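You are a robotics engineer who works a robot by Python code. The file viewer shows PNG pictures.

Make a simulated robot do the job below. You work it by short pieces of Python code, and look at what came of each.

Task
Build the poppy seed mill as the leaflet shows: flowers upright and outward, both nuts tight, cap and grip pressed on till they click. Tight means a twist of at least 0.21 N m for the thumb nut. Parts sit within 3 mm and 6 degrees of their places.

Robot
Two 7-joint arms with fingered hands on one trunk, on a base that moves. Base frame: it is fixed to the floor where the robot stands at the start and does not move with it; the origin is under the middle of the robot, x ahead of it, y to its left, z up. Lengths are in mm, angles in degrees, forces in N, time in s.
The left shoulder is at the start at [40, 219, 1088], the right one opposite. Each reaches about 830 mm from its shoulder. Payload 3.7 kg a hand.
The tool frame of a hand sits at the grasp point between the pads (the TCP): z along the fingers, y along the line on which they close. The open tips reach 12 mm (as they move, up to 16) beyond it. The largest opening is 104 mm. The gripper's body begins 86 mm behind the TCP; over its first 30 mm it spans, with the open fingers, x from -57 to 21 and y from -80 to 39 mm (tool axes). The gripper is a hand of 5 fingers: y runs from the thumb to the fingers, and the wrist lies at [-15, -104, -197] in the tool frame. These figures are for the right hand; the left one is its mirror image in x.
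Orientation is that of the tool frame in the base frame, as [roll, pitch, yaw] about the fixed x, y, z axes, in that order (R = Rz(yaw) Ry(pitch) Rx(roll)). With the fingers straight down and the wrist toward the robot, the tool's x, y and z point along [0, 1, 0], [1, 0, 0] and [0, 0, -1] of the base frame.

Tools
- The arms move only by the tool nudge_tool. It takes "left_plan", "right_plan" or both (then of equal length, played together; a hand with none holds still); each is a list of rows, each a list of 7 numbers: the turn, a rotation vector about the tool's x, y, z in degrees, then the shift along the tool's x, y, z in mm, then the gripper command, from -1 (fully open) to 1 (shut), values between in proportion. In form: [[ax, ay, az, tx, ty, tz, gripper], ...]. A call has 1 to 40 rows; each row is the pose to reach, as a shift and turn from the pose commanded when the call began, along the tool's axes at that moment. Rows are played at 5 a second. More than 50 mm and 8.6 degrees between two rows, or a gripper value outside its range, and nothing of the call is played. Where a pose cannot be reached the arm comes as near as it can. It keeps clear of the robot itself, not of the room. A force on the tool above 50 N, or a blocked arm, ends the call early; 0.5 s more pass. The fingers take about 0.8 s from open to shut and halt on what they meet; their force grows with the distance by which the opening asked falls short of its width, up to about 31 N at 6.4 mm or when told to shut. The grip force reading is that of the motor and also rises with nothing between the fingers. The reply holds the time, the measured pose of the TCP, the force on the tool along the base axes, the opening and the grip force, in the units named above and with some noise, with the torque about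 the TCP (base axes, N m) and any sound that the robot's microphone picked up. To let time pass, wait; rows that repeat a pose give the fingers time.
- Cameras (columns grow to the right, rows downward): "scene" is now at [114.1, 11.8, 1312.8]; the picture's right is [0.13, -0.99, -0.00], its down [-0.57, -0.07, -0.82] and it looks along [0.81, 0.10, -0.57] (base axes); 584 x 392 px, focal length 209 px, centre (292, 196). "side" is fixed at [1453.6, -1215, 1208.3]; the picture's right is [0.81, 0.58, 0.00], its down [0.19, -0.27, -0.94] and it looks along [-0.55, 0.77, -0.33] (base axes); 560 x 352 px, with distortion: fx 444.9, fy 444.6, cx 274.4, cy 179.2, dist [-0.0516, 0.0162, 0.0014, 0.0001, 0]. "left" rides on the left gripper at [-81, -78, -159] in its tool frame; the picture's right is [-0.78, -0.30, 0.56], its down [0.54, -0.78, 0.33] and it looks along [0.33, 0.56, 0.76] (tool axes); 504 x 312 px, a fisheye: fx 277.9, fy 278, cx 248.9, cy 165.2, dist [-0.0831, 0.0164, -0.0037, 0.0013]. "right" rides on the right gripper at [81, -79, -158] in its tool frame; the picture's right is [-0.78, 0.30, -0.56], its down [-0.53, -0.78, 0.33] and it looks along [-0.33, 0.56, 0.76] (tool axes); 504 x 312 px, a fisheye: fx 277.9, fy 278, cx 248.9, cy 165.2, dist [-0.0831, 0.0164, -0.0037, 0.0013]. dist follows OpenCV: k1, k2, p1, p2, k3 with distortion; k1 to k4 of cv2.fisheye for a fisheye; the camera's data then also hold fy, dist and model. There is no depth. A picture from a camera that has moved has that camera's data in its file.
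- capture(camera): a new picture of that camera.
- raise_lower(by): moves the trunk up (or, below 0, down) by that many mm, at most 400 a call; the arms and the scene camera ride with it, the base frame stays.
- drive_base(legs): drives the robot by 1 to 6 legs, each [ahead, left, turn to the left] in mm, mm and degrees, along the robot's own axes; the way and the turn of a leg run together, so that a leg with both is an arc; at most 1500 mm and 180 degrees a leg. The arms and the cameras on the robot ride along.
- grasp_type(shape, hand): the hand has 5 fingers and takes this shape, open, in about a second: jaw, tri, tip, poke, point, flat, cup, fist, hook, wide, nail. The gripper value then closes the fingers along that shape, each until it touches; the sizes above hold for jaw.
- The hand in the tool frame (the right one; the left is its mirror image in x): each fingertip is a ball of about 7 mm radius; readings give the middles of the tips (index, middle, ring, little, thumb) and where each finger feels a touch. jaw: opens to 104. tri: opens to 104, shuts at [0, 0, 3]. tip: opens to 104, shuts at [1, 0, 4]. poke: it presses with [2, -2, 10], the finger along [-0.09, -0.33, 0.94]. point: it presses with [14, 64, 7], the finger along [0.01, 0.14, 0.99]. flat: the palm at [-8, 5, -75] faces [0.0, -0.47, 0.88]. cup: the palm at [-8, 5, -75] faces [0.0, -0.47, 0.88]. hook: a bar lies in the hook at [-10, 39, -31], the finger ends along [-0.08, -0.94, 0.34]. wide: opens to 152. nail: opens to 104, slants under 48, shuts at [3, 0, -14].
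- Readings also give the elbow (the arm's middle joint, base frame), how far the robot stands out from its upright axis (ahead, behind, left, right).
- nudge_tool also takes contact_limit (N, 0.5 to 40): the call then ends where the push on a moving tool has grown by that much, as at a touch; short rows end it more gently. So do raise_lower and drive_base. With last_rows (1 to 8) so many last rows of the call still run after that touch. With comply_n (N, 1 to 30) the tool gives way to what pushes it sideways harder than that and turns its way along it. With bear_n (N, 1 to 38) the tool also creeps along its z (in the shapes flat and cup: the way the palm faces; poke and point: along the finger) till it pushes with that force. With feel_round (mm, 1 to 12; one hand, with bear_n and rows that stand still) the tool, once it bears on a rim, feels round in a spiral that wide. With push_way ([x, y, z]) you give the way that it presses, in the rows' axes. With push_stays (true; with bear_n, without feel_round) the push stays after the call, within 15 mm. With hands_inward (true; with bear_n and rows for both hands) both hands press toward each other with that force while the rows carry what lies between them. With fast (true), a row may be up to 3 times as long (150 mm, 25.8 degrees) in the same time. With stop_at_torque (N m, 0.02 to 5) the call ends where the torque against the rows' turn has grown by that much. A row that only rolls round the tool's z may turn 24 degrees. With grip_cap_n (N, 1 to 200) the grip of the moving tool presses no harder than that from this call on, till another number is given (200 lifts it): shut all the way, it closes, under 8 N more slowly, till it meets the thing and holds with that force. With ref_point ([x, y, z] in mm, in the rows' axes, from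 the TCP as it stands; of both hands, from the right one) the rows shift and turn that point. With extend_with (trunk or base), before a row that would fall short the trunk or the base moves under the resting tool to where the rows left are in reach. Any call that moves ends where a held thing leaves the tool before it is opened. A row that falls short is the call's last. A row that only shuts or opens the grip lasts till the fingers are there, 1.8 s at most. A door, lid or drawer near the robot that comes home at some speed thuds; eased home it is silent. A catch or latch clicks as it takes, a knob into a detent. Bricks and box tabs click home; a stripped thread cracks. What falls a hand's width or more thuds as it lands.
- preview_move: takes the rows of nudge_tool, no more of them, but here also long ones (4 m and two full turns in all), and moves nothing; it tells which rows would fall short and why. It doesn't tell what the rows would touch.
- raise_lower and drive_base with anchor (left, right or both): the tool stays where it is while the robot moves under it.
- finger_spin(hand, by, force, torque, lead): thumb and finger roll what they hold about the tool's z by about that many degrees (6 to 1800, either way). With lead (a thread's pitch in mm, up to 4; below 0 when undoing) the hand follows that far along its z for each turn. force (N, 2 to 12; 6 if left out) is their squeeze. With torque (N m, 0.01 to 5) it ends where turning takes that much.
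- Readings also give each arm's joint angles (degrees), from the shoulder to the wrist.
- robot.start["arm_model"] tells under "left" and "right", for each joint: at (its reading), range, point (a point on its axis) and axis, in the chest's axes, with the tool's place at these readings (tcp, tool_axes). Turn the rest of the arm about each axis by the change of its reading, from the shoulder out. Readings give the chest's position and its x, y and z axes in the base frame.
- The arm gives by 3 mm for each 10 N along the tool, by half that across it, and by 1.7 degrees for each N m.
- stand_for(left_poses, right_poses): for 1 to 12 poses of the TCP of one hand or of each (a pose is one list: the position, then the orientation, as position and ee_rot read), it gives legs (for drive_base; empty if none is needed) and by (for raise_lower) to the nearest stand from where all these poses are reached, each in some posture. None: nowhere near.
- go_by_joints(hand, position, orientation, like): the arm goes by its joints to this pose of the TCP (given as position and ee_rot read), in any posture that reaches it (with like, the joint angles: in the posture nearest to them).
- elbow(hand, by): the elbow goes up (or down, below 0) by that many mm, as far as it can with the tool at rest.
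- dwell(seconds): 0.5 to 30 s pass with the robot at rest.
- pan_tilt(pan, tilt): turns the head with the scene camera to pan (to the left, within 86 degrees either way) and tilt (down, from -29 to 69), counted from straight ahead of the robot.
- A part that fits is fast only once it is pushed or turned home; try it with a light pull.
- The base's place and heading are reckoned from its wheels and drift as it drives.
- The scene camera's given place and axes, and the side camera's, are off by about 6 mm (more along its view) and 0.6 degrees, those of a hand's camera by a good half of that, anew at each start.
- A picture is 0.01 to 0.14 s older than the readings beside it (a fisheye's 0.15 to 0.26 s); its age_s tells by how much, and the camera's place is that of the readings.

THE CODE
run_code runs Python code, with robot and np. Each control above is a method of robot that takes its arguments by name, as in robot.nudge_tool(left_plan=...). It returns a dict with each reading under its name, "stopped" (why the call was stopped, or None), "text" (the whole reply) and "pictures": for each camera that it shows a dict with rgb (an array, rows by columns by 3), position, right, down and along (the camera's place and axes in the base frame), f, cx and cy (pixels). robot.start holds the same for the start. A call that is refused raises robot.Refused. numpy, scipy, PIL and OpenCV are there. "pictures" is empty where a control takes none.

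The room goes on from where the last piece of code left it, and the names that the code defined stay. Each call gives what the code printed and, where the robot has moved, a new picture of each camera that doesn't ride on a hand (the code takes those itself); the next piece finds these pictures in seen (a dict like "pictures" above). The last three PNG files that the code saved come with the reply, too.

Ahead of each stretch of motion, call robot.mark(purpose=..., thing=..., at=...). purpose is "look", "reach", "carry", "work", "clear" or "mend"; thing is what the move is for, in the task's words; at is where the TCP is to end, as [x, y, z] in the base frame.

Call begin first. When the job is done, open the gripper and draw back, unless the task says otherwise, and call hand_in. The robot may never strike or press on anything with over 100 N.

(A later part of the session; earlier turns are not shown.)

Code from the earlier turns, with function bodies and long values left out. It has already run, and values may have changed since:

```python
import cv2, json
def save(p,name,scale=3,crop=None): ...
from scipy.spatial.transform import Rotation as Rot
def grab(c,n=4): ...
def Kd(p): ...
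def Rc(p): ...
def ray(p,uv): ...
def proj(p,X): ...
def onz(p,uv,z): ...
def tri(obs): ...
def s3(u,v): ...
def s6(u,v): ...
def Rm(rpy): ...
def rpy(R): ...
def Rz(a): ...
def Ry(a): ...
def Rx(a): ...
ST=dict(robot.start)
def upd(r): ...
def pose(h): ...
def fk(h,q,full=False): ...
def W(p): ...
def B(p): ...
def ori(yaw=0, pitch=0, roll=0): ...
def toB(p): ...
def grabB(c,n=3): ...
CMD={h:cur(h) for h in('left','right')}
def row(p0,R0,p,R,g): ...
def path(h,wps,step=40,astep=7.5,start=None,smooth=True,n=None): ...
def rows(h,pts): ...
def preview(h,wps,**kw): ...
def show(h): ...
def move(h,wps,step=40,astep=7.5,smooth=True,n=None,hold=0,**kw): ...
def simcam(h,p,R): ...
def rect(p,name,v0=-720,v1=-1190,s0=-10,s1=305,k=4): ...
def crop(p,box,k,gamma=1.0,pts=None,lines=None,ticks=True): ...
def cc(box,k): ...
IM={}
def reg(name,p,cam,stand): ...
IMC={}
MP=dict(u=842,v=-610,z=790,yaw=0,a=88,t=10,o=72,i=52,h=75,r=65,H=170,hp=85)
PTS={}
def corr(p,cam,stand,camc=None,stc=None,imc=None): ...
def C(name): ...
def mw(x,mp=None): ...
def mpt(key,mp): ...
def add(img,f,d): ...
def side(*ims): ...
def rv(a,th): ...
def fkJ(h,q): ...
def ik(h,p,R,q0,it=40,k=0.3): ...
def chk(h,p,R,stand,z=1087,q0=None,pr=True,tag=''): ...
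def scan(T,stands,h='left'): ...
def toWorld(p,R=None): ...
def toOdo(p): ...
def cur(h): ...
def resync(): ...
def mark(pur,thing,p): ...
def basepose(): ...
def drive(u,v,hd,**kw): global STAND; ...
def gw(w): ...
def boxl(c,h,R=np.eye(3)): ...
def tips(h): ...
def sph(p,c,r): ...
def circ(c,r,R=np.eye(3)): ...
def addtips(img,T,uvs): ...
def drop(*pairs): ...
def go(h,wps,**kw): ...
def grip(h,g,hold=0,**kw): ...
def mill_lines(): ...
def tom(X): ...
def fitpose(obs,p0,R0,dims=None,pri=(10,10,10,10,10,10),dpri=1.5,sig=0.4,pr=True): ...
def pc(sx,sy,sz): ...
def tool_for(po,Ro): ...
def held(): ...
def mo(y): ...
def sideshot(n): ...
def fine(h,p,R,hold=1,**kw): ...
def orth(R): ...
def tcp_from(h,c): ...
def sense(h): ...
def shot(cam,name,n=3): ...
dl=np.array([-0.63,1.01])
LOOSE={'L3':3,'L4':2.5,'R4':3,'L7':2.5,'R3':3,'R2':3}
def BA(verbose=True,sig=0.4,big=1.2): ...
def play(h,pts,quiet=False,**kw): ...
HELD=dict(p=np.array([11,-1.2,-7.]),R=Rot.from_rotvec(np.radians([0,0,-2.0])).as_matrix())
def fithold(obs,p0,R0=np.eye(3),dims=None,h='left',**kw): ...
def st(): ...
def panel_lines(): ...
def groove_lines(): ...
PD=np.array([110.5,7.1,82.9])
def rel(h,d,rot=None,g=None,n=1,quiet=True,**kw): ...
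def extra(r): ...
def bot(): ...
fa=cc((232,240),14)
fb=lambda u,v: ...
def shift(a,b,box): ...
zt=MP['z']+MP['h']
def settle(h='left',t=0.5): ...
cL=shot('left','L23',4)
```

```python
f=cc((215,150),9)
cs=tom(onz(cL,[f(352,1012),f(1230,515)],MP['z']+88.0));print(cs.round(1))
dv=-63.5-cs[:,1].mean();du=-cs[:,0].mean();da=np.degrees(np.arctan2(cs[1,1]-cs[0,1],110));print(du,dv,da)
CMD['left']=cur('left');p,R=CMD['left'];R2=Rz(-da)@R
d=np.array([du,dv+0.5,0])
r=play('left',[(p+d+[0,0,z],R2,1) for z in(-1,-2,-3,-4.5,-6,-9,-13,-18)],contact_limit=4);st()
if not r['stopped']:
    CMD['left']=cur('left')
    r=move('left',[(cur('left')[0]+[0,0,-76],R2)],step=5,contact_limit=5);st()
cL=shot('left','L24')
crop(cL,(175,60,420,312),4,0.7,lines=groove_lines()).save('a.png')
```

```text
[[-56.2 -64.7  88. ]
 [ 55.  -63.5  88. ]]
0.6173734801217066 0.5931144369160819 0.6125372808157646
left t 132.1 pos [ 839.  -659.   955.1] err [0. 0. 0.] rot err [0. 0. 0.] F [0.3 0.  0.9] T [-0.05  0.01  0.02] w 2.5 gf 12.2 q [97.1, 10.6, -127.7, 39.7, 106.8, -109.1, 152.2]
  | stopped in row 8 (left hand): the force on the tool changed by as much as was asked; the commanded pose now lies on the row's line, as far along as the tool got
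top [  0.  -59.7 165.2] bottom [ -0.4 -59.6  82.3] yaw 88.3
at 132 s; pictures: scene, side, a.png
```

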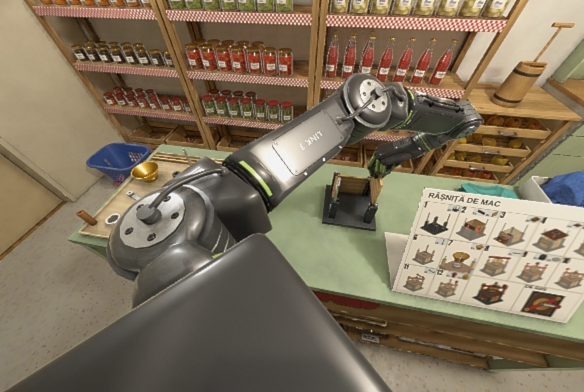

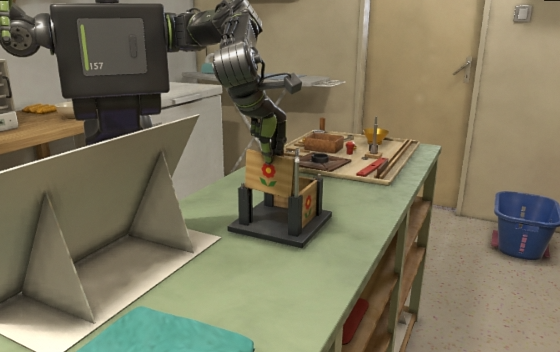

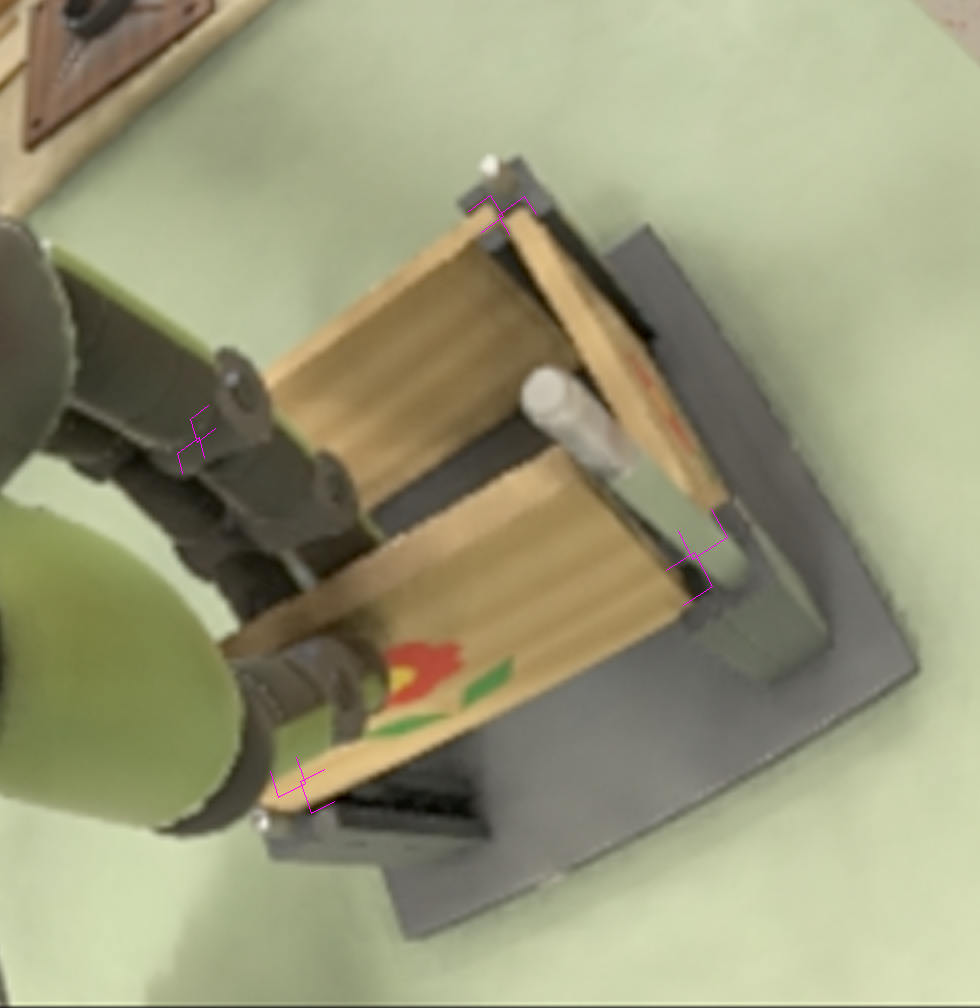

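```python
mark('mend','flower panel',cur('left')[0]+[0,0,10])
rel('left',[-2,0,10],n=2);settle()
cL=shot('left','L25',4);cD=sideshot('D13')
crop(cL,(215,150,400,295),9,0.6,lines=groove_lines()).save('a.png');crop(cD,(235,130,315,210),13,.7).save('b.png')
```

```text
at 133 s; pictures: scene, side, a.png, b.png
```

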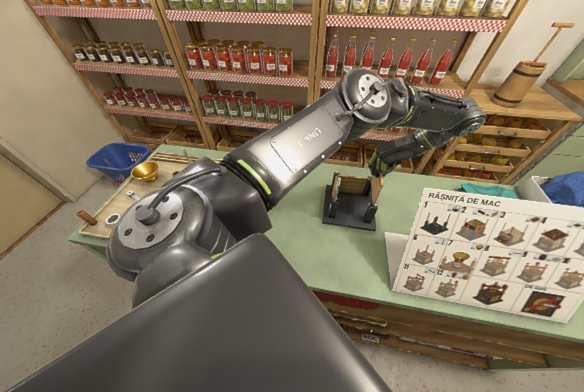

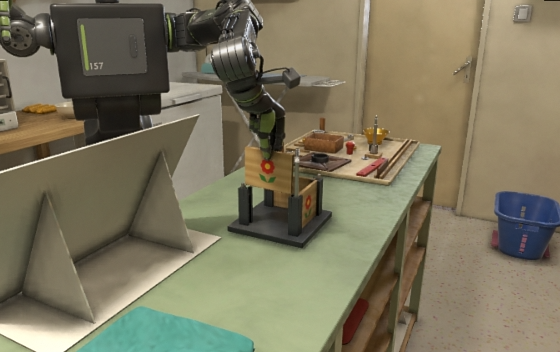

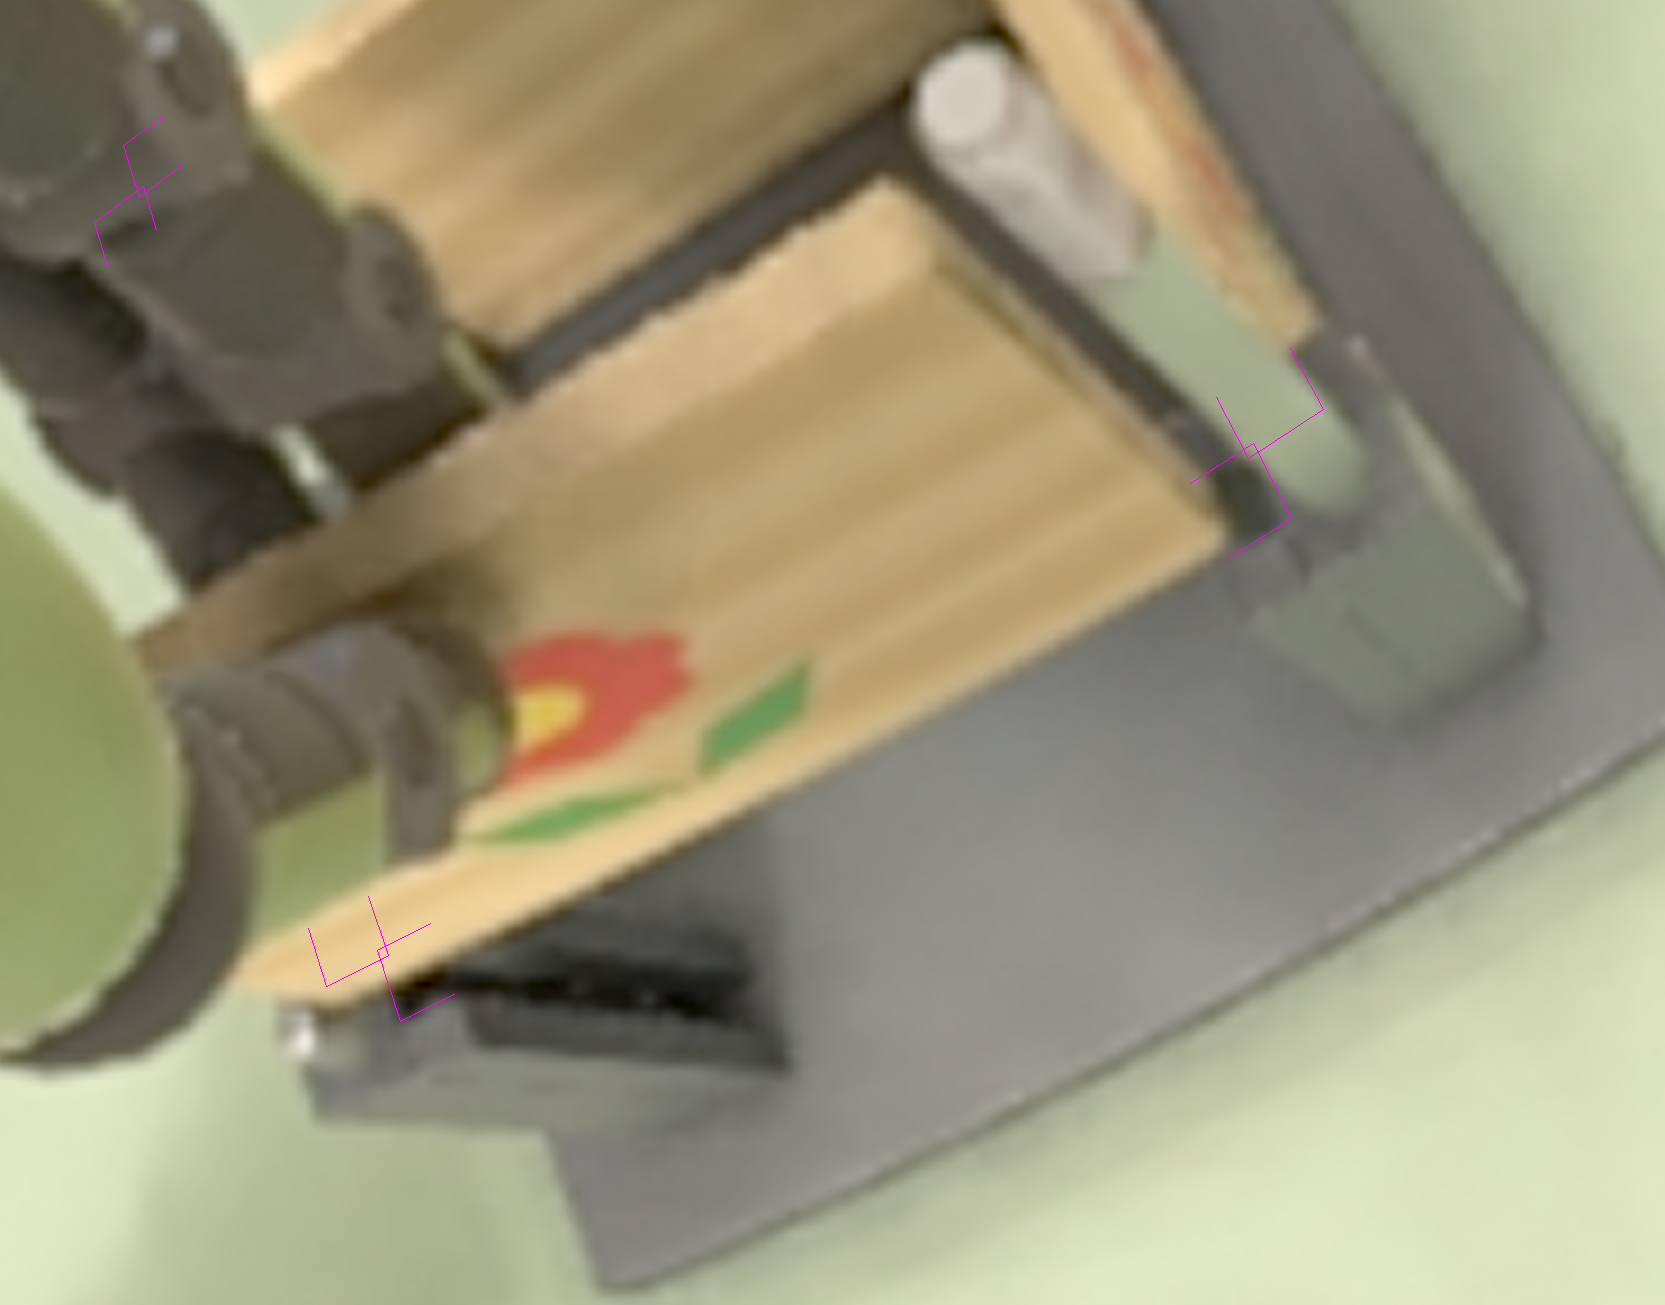

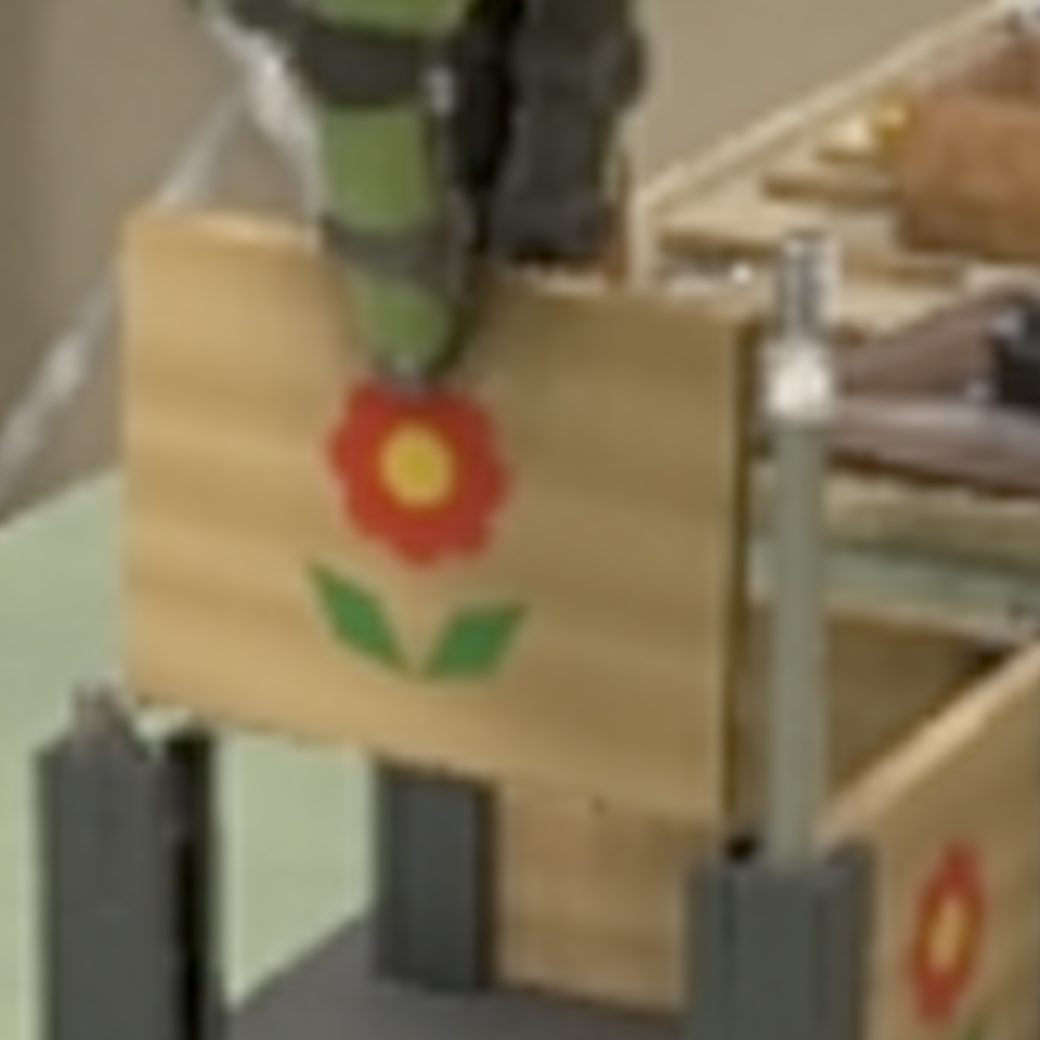

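```python
f=cc((215,150),9);fd=cc((235,130),13)
obs=[(cL,pc(-1,1,0),f(888,175)),(cL,pc(-1,-1,0),f(937,262)),(cL,pc(-1,-1,1),f(1230,535)),(cL,pc(1,-1,1),f(338,1010)),
(cD,pc(1,-1,0),fd(124,225)),(cD,pc(1,-1,1),fd(130,700)),(cD,pc(-1,-1,0),fd(735,325)),(cD,pc(-1,-1,1),fd(722,833)),(cD,[0,-3.55,32],fd(416,465))]
d=fithold(obs,HELD['p'],HELD['R'],dims=PD,pri=(2,3,2,2,1,1.5),dpri=0.3);st()
mark('carry','flower panel',mw([0,-60,77]))
def servo(tgt,Ro,zs,fn=None,gain=0.8,tol=0.6):
    # tgt: mill x,y of the held thing's foot; zs: foot heights to pass
    for i,z in enumerate(zs):
        b=bot();e=np.array([tgt[0]-b[0],tgt[1]-b[1],0])*(1 if i==0 else gain)
        Rt=Ro@HELD['R'].T;p,R=cur('left');foot=HELD['p']+HELD['R']@[0,0,PD[2]]
        pn=mw([b[0]+e[0],b[1]+e[1],z])-Rt@foot
        CMD['left']=(p,R);play('left',path('left',[(pn,Rt)],step=4,astep=1.5),quiet=True)
        b=bot();po,R_=held();print('  foot',b.round(1),'tilt',Rot.from_matrix(R_@Ro.T).as_rotvec(degrees=True).round(1))
    return b
b=servo([0.3,-60],mo(90),[90.5,88.5,86.8])
```

```text
fit [ 0.3  1.1 -0.4 -0.9 -0.4 -0.7] dims [110.4   7.4  82.8] sd [0.3 0.2 0.3 0.2 0.4 0.4 0.3 0.2 0.3] res [ 0.4  0.2 -0.5 -0.1  0.1  0.   0.1 -0.3 -0.3 -0.3 -0.8  0.3  0.6  0.
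  0.1 -0.1  0.3  0.1]
held [ 2.2 -1.  -6.4] [2.4 0.3 0.6]
top [ -2.2 -59.3 173.3] bottom [ -4.2 -59.4  90.4] yaw 88.8
  foot [  0.6 -59.8  90.9] tilt [-0.2 -0.1 -0.2]
  foot [  1.7 -61.7  88.9] tilt [-0.1 -0.  -0.2]
  foot [  0.4 -59.6  87.5] tilt [-0.1 -0.   0.3]
at 135 s; pictures: scene, side
```

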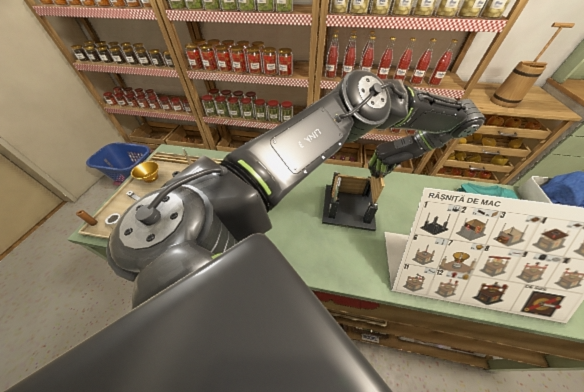

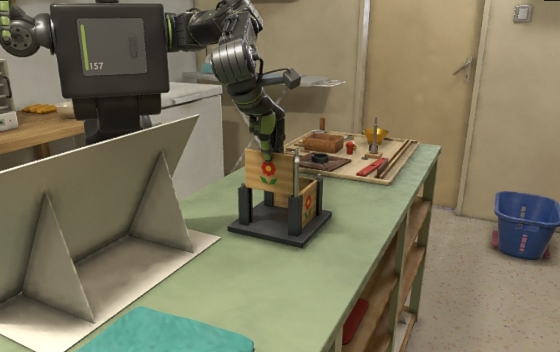

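```python
CMD['left']=cur('left');p,R=CMD['left'];R2=Rz(-0.5)@R
r=play('left',[(p+[0,0.2,z],R2,1) for z in(-1,-2,-3,-4,-5.5,-8,-11,-15,-19)],contact_limit=2.2);st()
if not r['stopped']:
    CMD['left']=cur('left')
    r=move('left',[(cur('left')[0]+[0,0,-74],R2)],step=5,contact_limit=5);st()
cL=shot('left','L24')
crop(cL,(175,60,420,312),4,0.7,lines=groove_lines()).save('a.png')
```

```text
left t 137.3 pos [ 837.2 -657.8  940.2] err [-1.5  0.2 -0.5] rot err [ 0.1 -0.   0. ] F [-0.2 -0.5 -0.6] T [-0.04  0.02  0.02] w 2.2 gf 11.8 q [95.7, 10.7, -127.0, 40.5, 105.6, -107.9, 155.0]
top [ -1.1 -59.  151. ] bottom [ -1.1 -59.2  68.1] yaw 89.6
left t 141.0 pos [ 838.4 -657.4  873.6] err [0. 0. 0.] rot err [0. 0. 0.] F [-0.   0.3  0.2] T [-0.01  0.02  0.02] w 2.0 gf 11.8 q [86.7, 7.8, -126.0, 32.2, 102.2, -103.6, 153.1]
  | stopped in row 15 (left hand): the force on the tool changed by as much as was asked; the commanded pose now lies on the row's line, as far along as the tool got
top [  0.1 -58.6  84.3] bottom [  0.1 -58.8   1.4] yaw 89.6
at 141 s; pictures: scene, side, a.png
```

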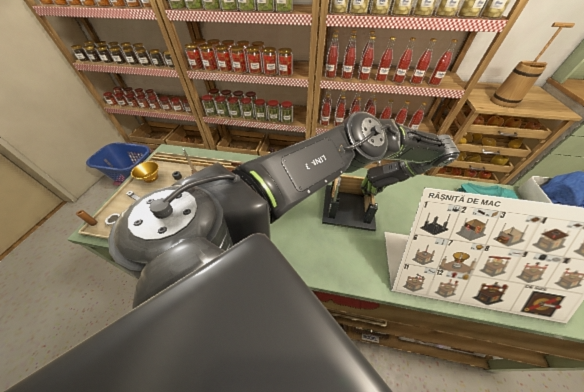

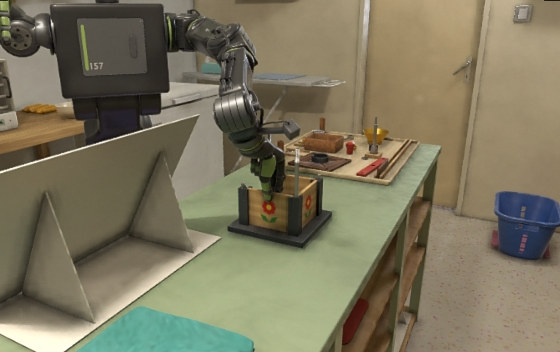

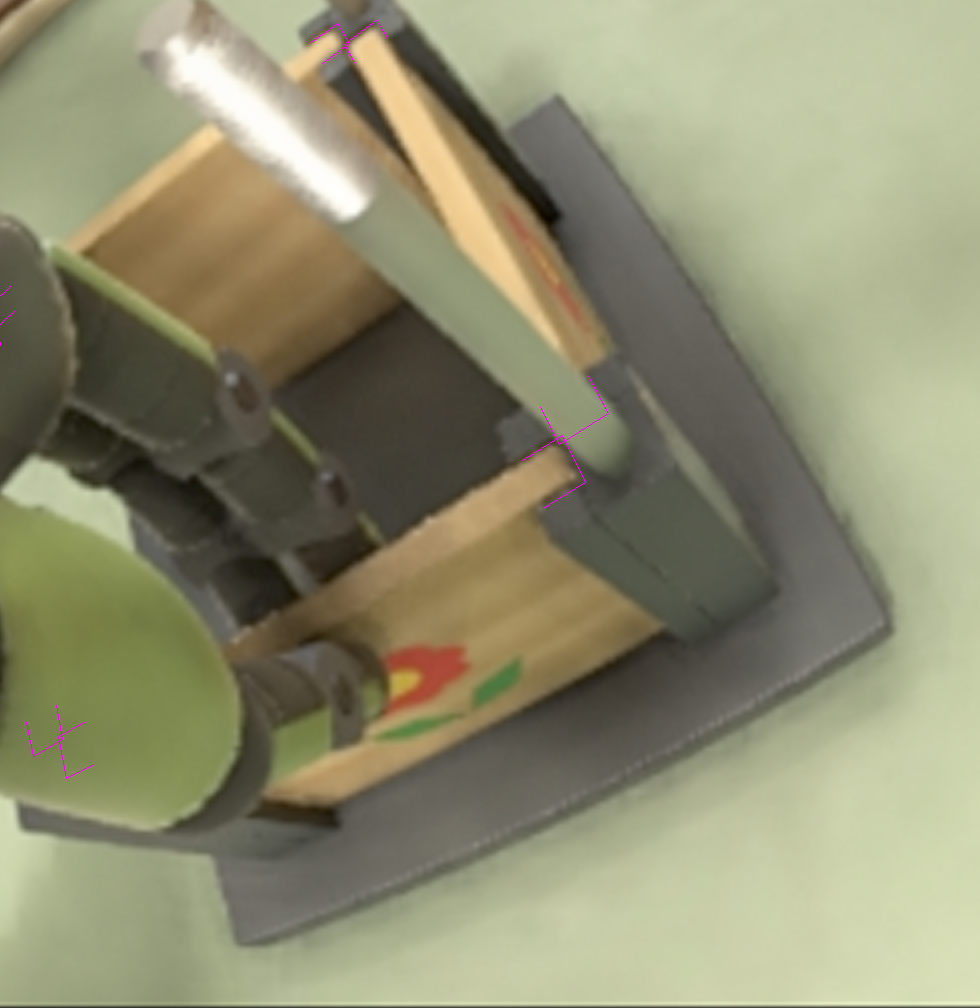

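```python
p,R=cur('left');CMD['left']=(p,R)
mark('clear','flower panel',p+[0,0,130])
grip('left',gw(26),quiet=True)
move('left',[(p+[-2,-2,45],R),(p+[-6,-4,135],ori(80)),([850,-480,1030],ori(15))],step=35)
M=np.array([836.3,-600,0.])
def lean(y,a): return Ry(-a)@ori(y)     # wrist leans toward the robot (-u) by a
def scan2(T,stands):
    for st_,z in stands:
        o=[]
        for tag,p,Rs in T:
            best=None
            for nm,R in Rs:
                q,e,m=chk('left',np.array(p,float),R,st_,z,pr=False,q0=[80,60,-85,70,85,-70,float(np.clip(50+nm,-140,140))])
                s=m if e<1 else -e
                if best is None or s>best[0]: best=(s,nm)
            o.append('%s %d(%d)'%(tag,*best))
        print(st_,z,' | '.join(o))
Y=lambda *a:[(y,ori(y)) for y in a]
T=[('rail',[964,-162,813],Y(0)),('railin',M+[-60,0,875],Y(0)),('drawer',[685,42,824],[(-90,lean(-90,35))]),('drin',M+[-100,0,835],[(-90,lean(-90,35))]),('deck',[752,-130,803],Y(-10,-40)),('sl1',[624,-158,845],Y(0,-45,-90)),('sl2',[613,264,845],Y(0,40)),('ring',[627,182,808],Y(0,30)),('shaft',[889,24,900],Y(0)),('hop',[870,210,830],Y(20,45)),('br',[921,-108,797],Y(-8)),('wa1',[608,-55,792],Y(0,-60)),('nut1',[605,-197,800],Y(0,-45,-90)),('crank',[738,190,795],Y(-20)),('dk',M+[0,0,1010],Y(25)),('top',M+[0,0,1060],Y(0,-30)),('br45',M+[0,0,1020],Y(45)),('BR',M+[63,-63,1000],Y(-30)),('FL',M+[-63,63,1000],Y(-30))]
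scan2(T,[((238,v,hd),z) for hd in(-18,-28) for v in(-410,-450) for z in(1130,1196)])
```

```text
left t 145.6 pos [ 850.2 -480.8 1027.2] err [ 0.2 -0.8 -2.8] rot err [-0.3 -0.1 -0.2] F [ 0.1  0.1 -0.8] T [-0.02  0.01 -0.04] w 25.2 gf 0.1 q [122.0, 69.2, -122.3, 116.5, 62.6, -90.6, 102.4]
(238, -410, -18) 1130 rail 63(0) | railin 29(0) | drawer 22(-90) | drin 44(-90) | deck 37(-40) | sl1 25(-90) | sl2 25(40) | ring 28(30) | shaft 64(0) | hop 42(45) | br 69(-8) | wa1 30(-60) | nut1 21(-90) | crank 14(-20) | dk 15(25) | top 34(-30) | br45 -16(45) | BR -1(-30) | FL 40(-30)
(238, -410, -18) 1196 rail 55(0) | railin 28(0) | drawer 11(-90) | drin 43(-90) | deck 44(-40) | sl1 31(-90) | sl2 35(40) | ring 37(30) | shaft 66(0) | hop 31(45) | br 63(-8) | wa1 23(-60) | nut1 29(-90) | crank 41(-20) | dk 16(25) | top 36(-30) | br45 2(45) | BR 8(-30) | FL 42(-30)
(238, -450, -18) 1130 rail 60(0) | railin 32(0) | drawer 21(-90) | drin 38(-90) | deck 42(-40) | sl1 30(-90) | sl2 28(40) | ring 30(30) | shaft 63(0) | hop 20(45) | br 66(-8) | wa1 30(-60) | nut1 25(-90) | crank 31(-20) | dk 24(25) | top 40(-30) | br45 13(45) | BR 23(-30) | FL 40(-30)
(238, -450, -18) 1196 rail 52(0) | railin 33(0) | drawer 13(-90) | drin 44(-90) | deck 48(-40) | sl1 35(-90) | sl2 32(40) | ring 32(30) | shaft 61(0) | hop -7(45) | br 58(-8) | wa1 23(0) | nut1 32(-90) | crank -1(-20) | dk 25(25) | top 43(-30) | br45 15(45) | BR 24(-30) | FL 40(-30)
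(238, -410, -28) 1130 rail 68(0) | railin 30(0) | drawer 11(-90) | drin 35(-90) | deck 33(-40) | sl1 22(-90) | sl2 16(40) | ring 17(30) | shaft 47(0) | hop 47(45) | br 63(-8) | wa1 16(-60) | nut1 17(-90) | crank 24(-20) | dk 23(25) | top 38(-30) | br45 15(45) | BR 33(-30) | FL 37(-30)
(238, -410, -28) 1196 rail 66(0) | railin 31(0) | drawer 10(-90) | drin 42(-90) | deck 40(-40) | sl1 27(-90) | sl2 38(40) | ring 18(30) | shaft 50(0) | hop 38(45) | br 67(-8) | wa1 17(0) | nut1 25(-90) | crank 18(-20) | dk 24(25) | top 41(-30) | br45 18(45) | BR 34(-30) | FL 36(-30)
(238, -450, -28) 1130 rail 68(0) | railin 29(0) | drawer 12(-90) | drin 29(-90) | deck 38(-40) | sl1 25(-90) | sl2 18(0) | ring 19(30) | shaft 47(0) | hop 29(45) | br 61(-8) | wa1 15(0) | nut1 22(-90) | crank 24(-20) | dk 23(25) | top 38(-30) | br45 17(45) | BR 42(-30) | FL 32(-30)
(238, -450, -28) 1196 rail 63(0) | railin 30(0) | drawer 11(-90) | drin 36(-90) | deck 33(-10) | sl1 32(-90) | sl2 18(0) | ring 16(30) | shaft 50(0) | hop 5(45) | br 66(-8) | wa1 23(0) | nut1 29(-90) | crank -4(-20) | dk 24(25) | top 41(-30) | br45 19(45) | BR 43(-30) | FL 31(-30)
at 146 s; pictures: scene, side
```

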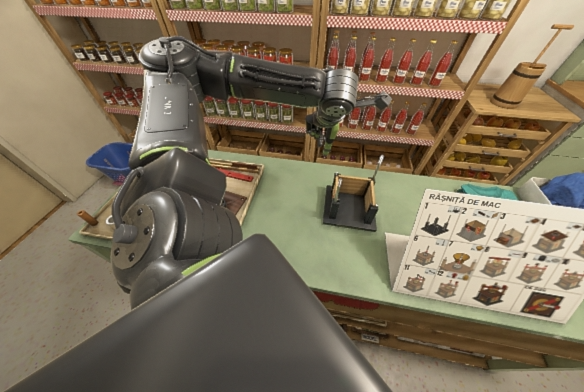

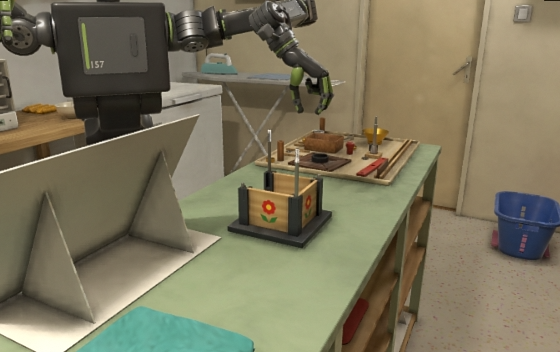

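```python
mark('reach','front rail',[963.5,-162,813])
drive(236,-425,-23);sense('left');sense('right');resync();show('left')
move('left',[([940,-170,920],ori(0),gw(30)),([963.5,-162,850],ori(0))],step=40,hold=1);settle()
cL=shot('left','L26');shot('right','R5')
crop(cL,(170,60,504,312),5,pts=tips('left')+[PTS[k] for k in ['brR','brM','railTL','trBR','dkBL','dkBR']]).save('left.png')
crop(C('R5'),(20,60,200,220),7,0.7,lines=mill_lines()).save('a.png')
```

```text
stand 6 [ 236.9 -428.2  -23.2] None
left t 147.5 pos [ 807.6 -234.3 1027.8] err [0. 0. 0.] rot err [0. 0. 0.] F [-0.3  0.8 -0.2] T [-0.   -0.01  0.  ] w 25.2 gf 0.1 q [122.0, 68.9, -122.4, 116.4, 62.6, -90.9, 102.5]
left t 150.3 pos [ 962.1 -162.2  850.8] err [-1.4 -0.2  0.8] rot err [0.  0.1 0.1] F [ 0.3 -0.4  0.2] T [ 0.    0.01 -0.01] w 28.5 gf 0.1 q [90.0, 62.3, -121.0, 67.7, 72.4, -30.9, 47.5]
at 151 s; pictures: scene, side, left.png, a.png
```

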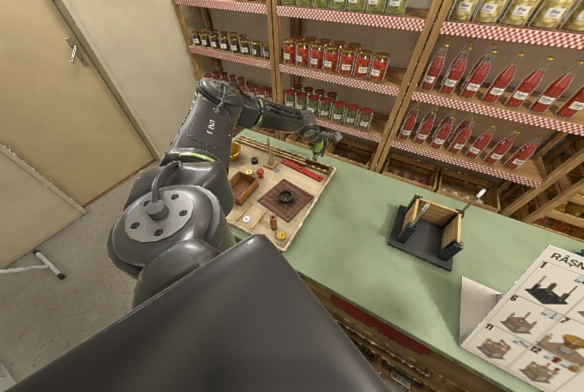

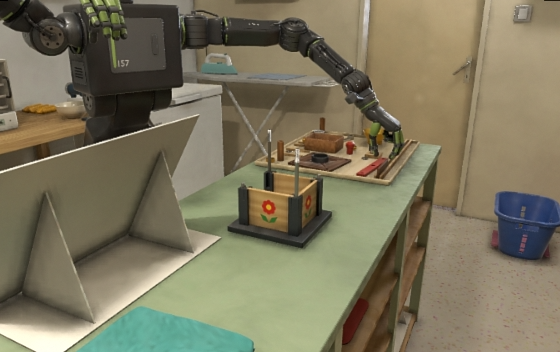

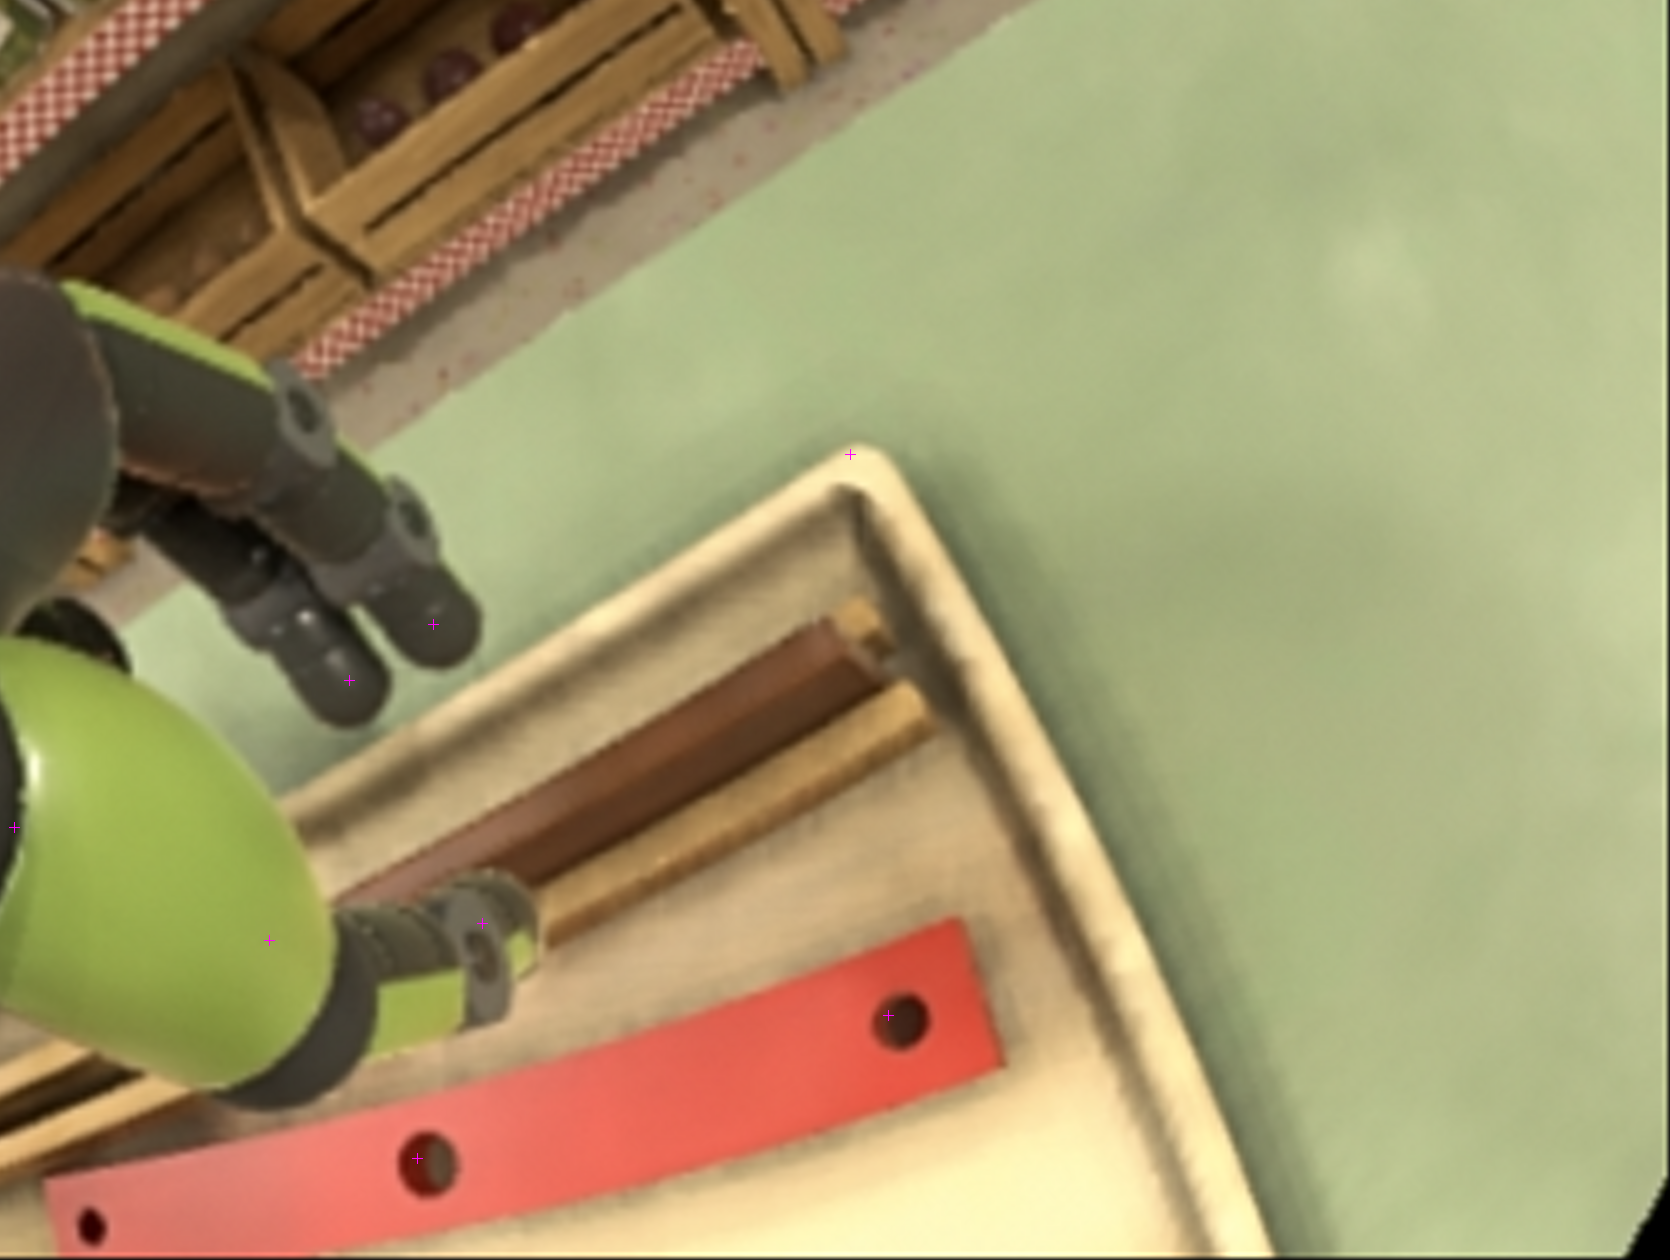

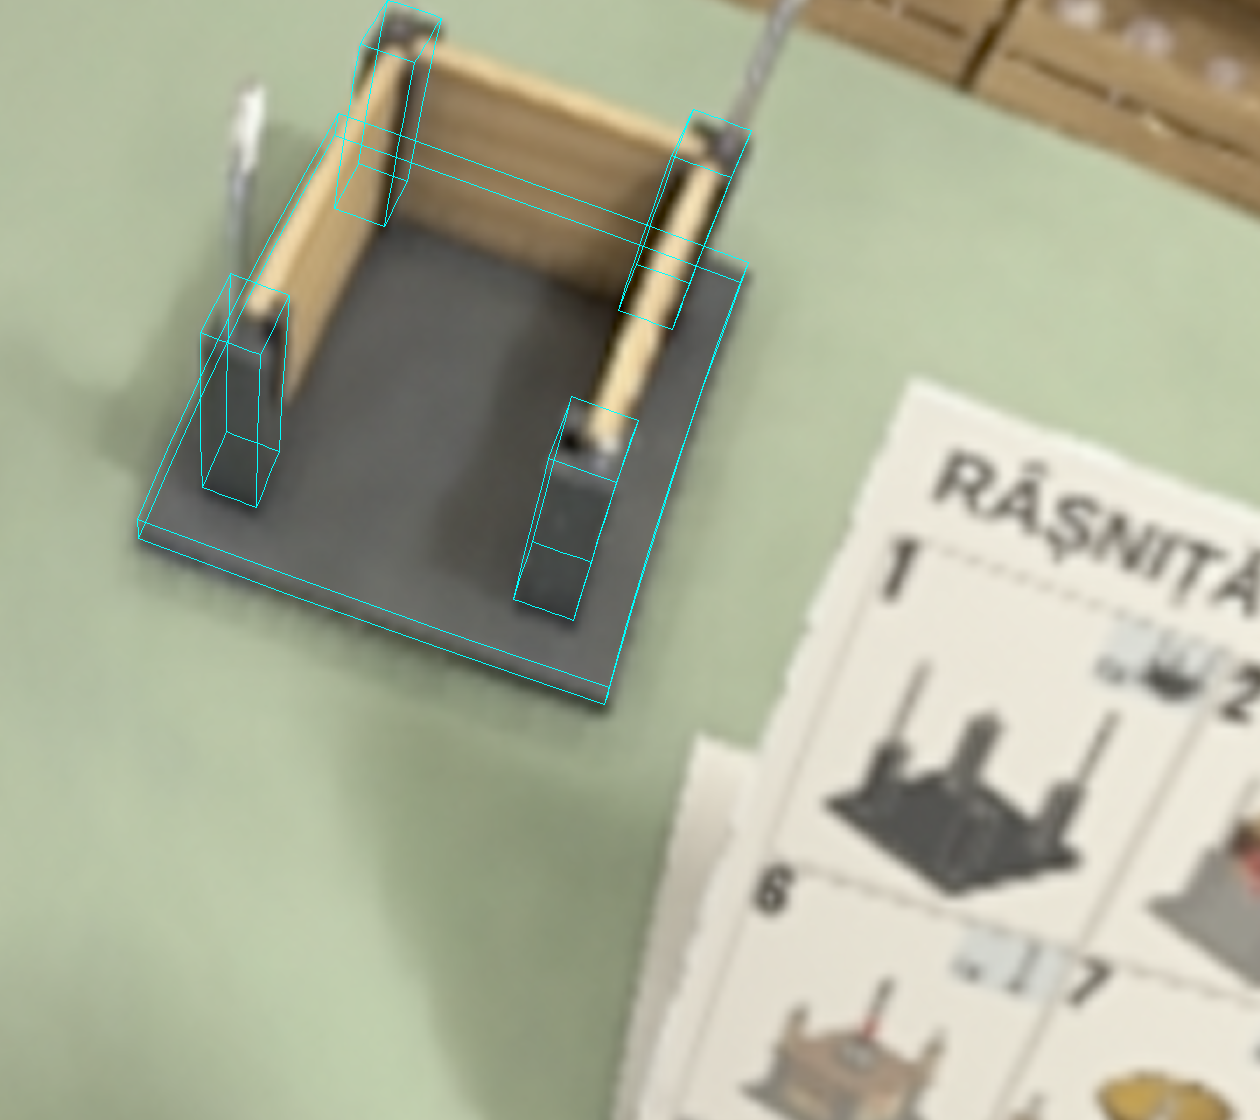

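```python
f=cc((170,60),5)
add('L26',f,dict(brR=(901,1021),brM=(429,1164),brL=(92,1227),railTR=(833,634),rackA=(908,680),brC1=(960,915),brC2=(1005,1066),brC3=(44,1180)))
add('L19',f,dict(rackA=(1443,397),brC1=(1506,592),brC2=(1555,712),brC3=(581,1024),brC4=(608,1141)))
add('L9b',lambda u,v:np.array(f(u,v))+dl,dict(brC3=(1108,734),brC4=(1155,863)))
add('R5',cc((20,60),7),{'-a,a,0':(136,524),'-a,-a,0':(610,692),'a,-a,0':(747,266),'-r,r,H':(251,88),'-o,-o,0':(576,626),'-o,-i,0':(514,605),'-o,o,0':(202,490),'-o,i,0':(258,512)})
BA()
for k in 'railTL railTR rackA brC1 brC2 brC3 brC4 brM'.split(): print(k,PTS[k].round(1))
pr_=(PTS['railTL']+PTS['railTR'])/2;pt=pr_+[0.5,0,-4.5];print(pt)
CMD['left']=cur('left')
move('left',[(pt+[0,0,14],ori(0)),(pt,ori(0),gw(24))],step=10,contact_limit=5)
e=cur('left')[0]-pt
if abs(e[0])<2 and e[2]<2.5:
    grip('left',1,grip_cap_n=12)
    mark('carry','front rail',mw([-60,0,79]))
    move('left',[(pt+[0,0,22],ori(0))],step=12);print(ST['left_fingertips'],ST['left_touch'])
```

```text
tips L19 [0.  0.2] tips L3 [0.2 0. ] tips L4 [0.4 0.2] tips L9b [-0.5 -0.1] 
rms {'D': 0.27, 'L0': 0.28, 'L1': 0.37, 'L10': 0.46, 'L12': 0.52, 'L15': 0.39, 'L17': 0.47, 'L19': 0.19, 'L2': 0.38, 'L20': 0.5, 'L22': 0.54, 'L26': 0.12, 'L3': 0.35, 'L4': 0.18, 'L6': 0.51, 'L8': 0.39, 'L9b': 0.18, 'R0': 0.19, 'R1': 0.37, 'R4': 0.44, 'R5': 0.23, 'S0': 0.28, 'S1': 0.33}
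  big L22 i,-o,0 [ 1.4 -0.4]
MP {'u': 836.0, 'v': -600.1, 'z': 795.8, 'yaw': -0.3, 'a': 88.8, 't': 12.3, 'o': 70.5, 'i': 48.7, 'h': 84.7, 'r': 62.9, 'H': 185.9, 'hp': 95.4}
cam {'left': [-0.15, -0.27, 0.12, -0.14, -0.26, 0.99]} st [-2.43  2.22 -0.51]
railTL [ 963.5 -107.9  820.6]
railTR [ 961.8 -216.6  822.9]
rackA [ 956.6 -221.2  801.8]
brC1 [ 920.  -211.4  795. ]
brC2 [ 894.7 -208.1  794.3]
brC3 [946.1  -8.8 797. ]
brC4 [920.3  -5.5 797.3]
brM [ 920.7 -108.1  796.6]
[ 963.15144983 -162.24849162  817.25685663]
left t 152.7 pos [ 964.4 -163.   816. ] err [ 1.2 -0.8 -1.2] rot err [0.  0.1 0.1] F [-0.1  0.2  0.8] T [-0.02  0.02 -0.02] w 24.1 gf 0.0 q [84.5, 59.6, -120.6, 64.0, 71.0, -26.9, 50.2]
left t 154.0 pos [ 964.9 -163.2  816.6] err [ 1.8 -1.  -0.7] rot err [0.  0.  0.1] F [2.5 1.  1.6] T [-0.   -0.01  0.03] w 2.2 gf 12.3 q [84.6, 59.6, -120.5, 64.1, 70.9, -26.9, 50.3]
left t 154.9 pos [ 964.6 -164.9  840.3] err [ 1.5 -2.6  1. ] rot err [ 0.   0.1 -0.3] F [ 0.4  0.2 -1.1] T [ 0.01  0.05 -0.03] w 2.3 gf 11.5 q [87.3, 61.5, -119.6, 66.7, 71.4, -29.8, 48.1]
[[-9.1, 5.8, 4.8], [8.7, 6.9, 4.0], [24.3, -5.7, -64.6], [35.3, -6.9, -69.3], [0.1, -10.2, 3.4]] [[-8.5, 2.6, 4.8], [8.8, 2.3, 2.5], None, None, [-0.2, -6.0, 3.6]]
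at 155 s; pictures: scene, side
```

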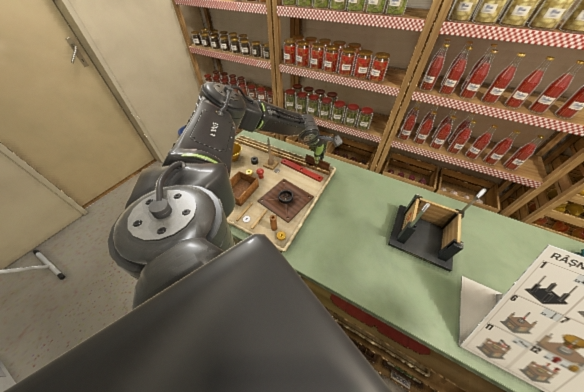

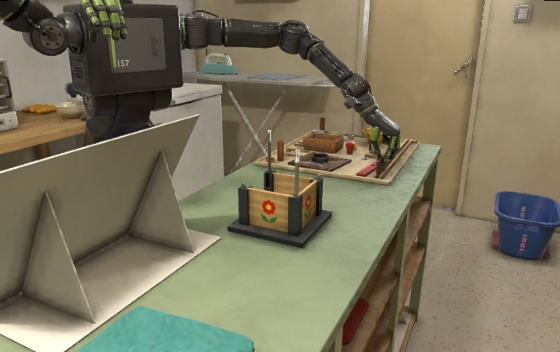

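```python
move('left',[([930,-200,930],ori(0)),([760,-430,975],ori(0)),([735,-600,945],ori(0)),([752,-602,925],ori(0))],step=45,hold=1);settle()
cL=shot('left','L27',4);cD=sideshot('D14');cR=shot('right','R6')
crop(cL,(190,60,440,300),7,0.6).save('a.png');side(crop(cD,(222,110,302,220),11,.6),crop(cR,(30,50,130,160),10,.6)).save('b.png')
```

```text
left t 158.8 pos [ 744.6 -598.3  924.3] err [-7.4  3.7 -0.7] rot err [0.6 0.3 0.3] F [-8.9 19.8  4.4] T [0.02 0.04 0.02] w 1.1 gf 11.6 q [93.8, 13.9, -109.2, 91.4, 57.0, -81.6, 108.2]
at 159 s; pictures: scene, side, a.png, b.png
```

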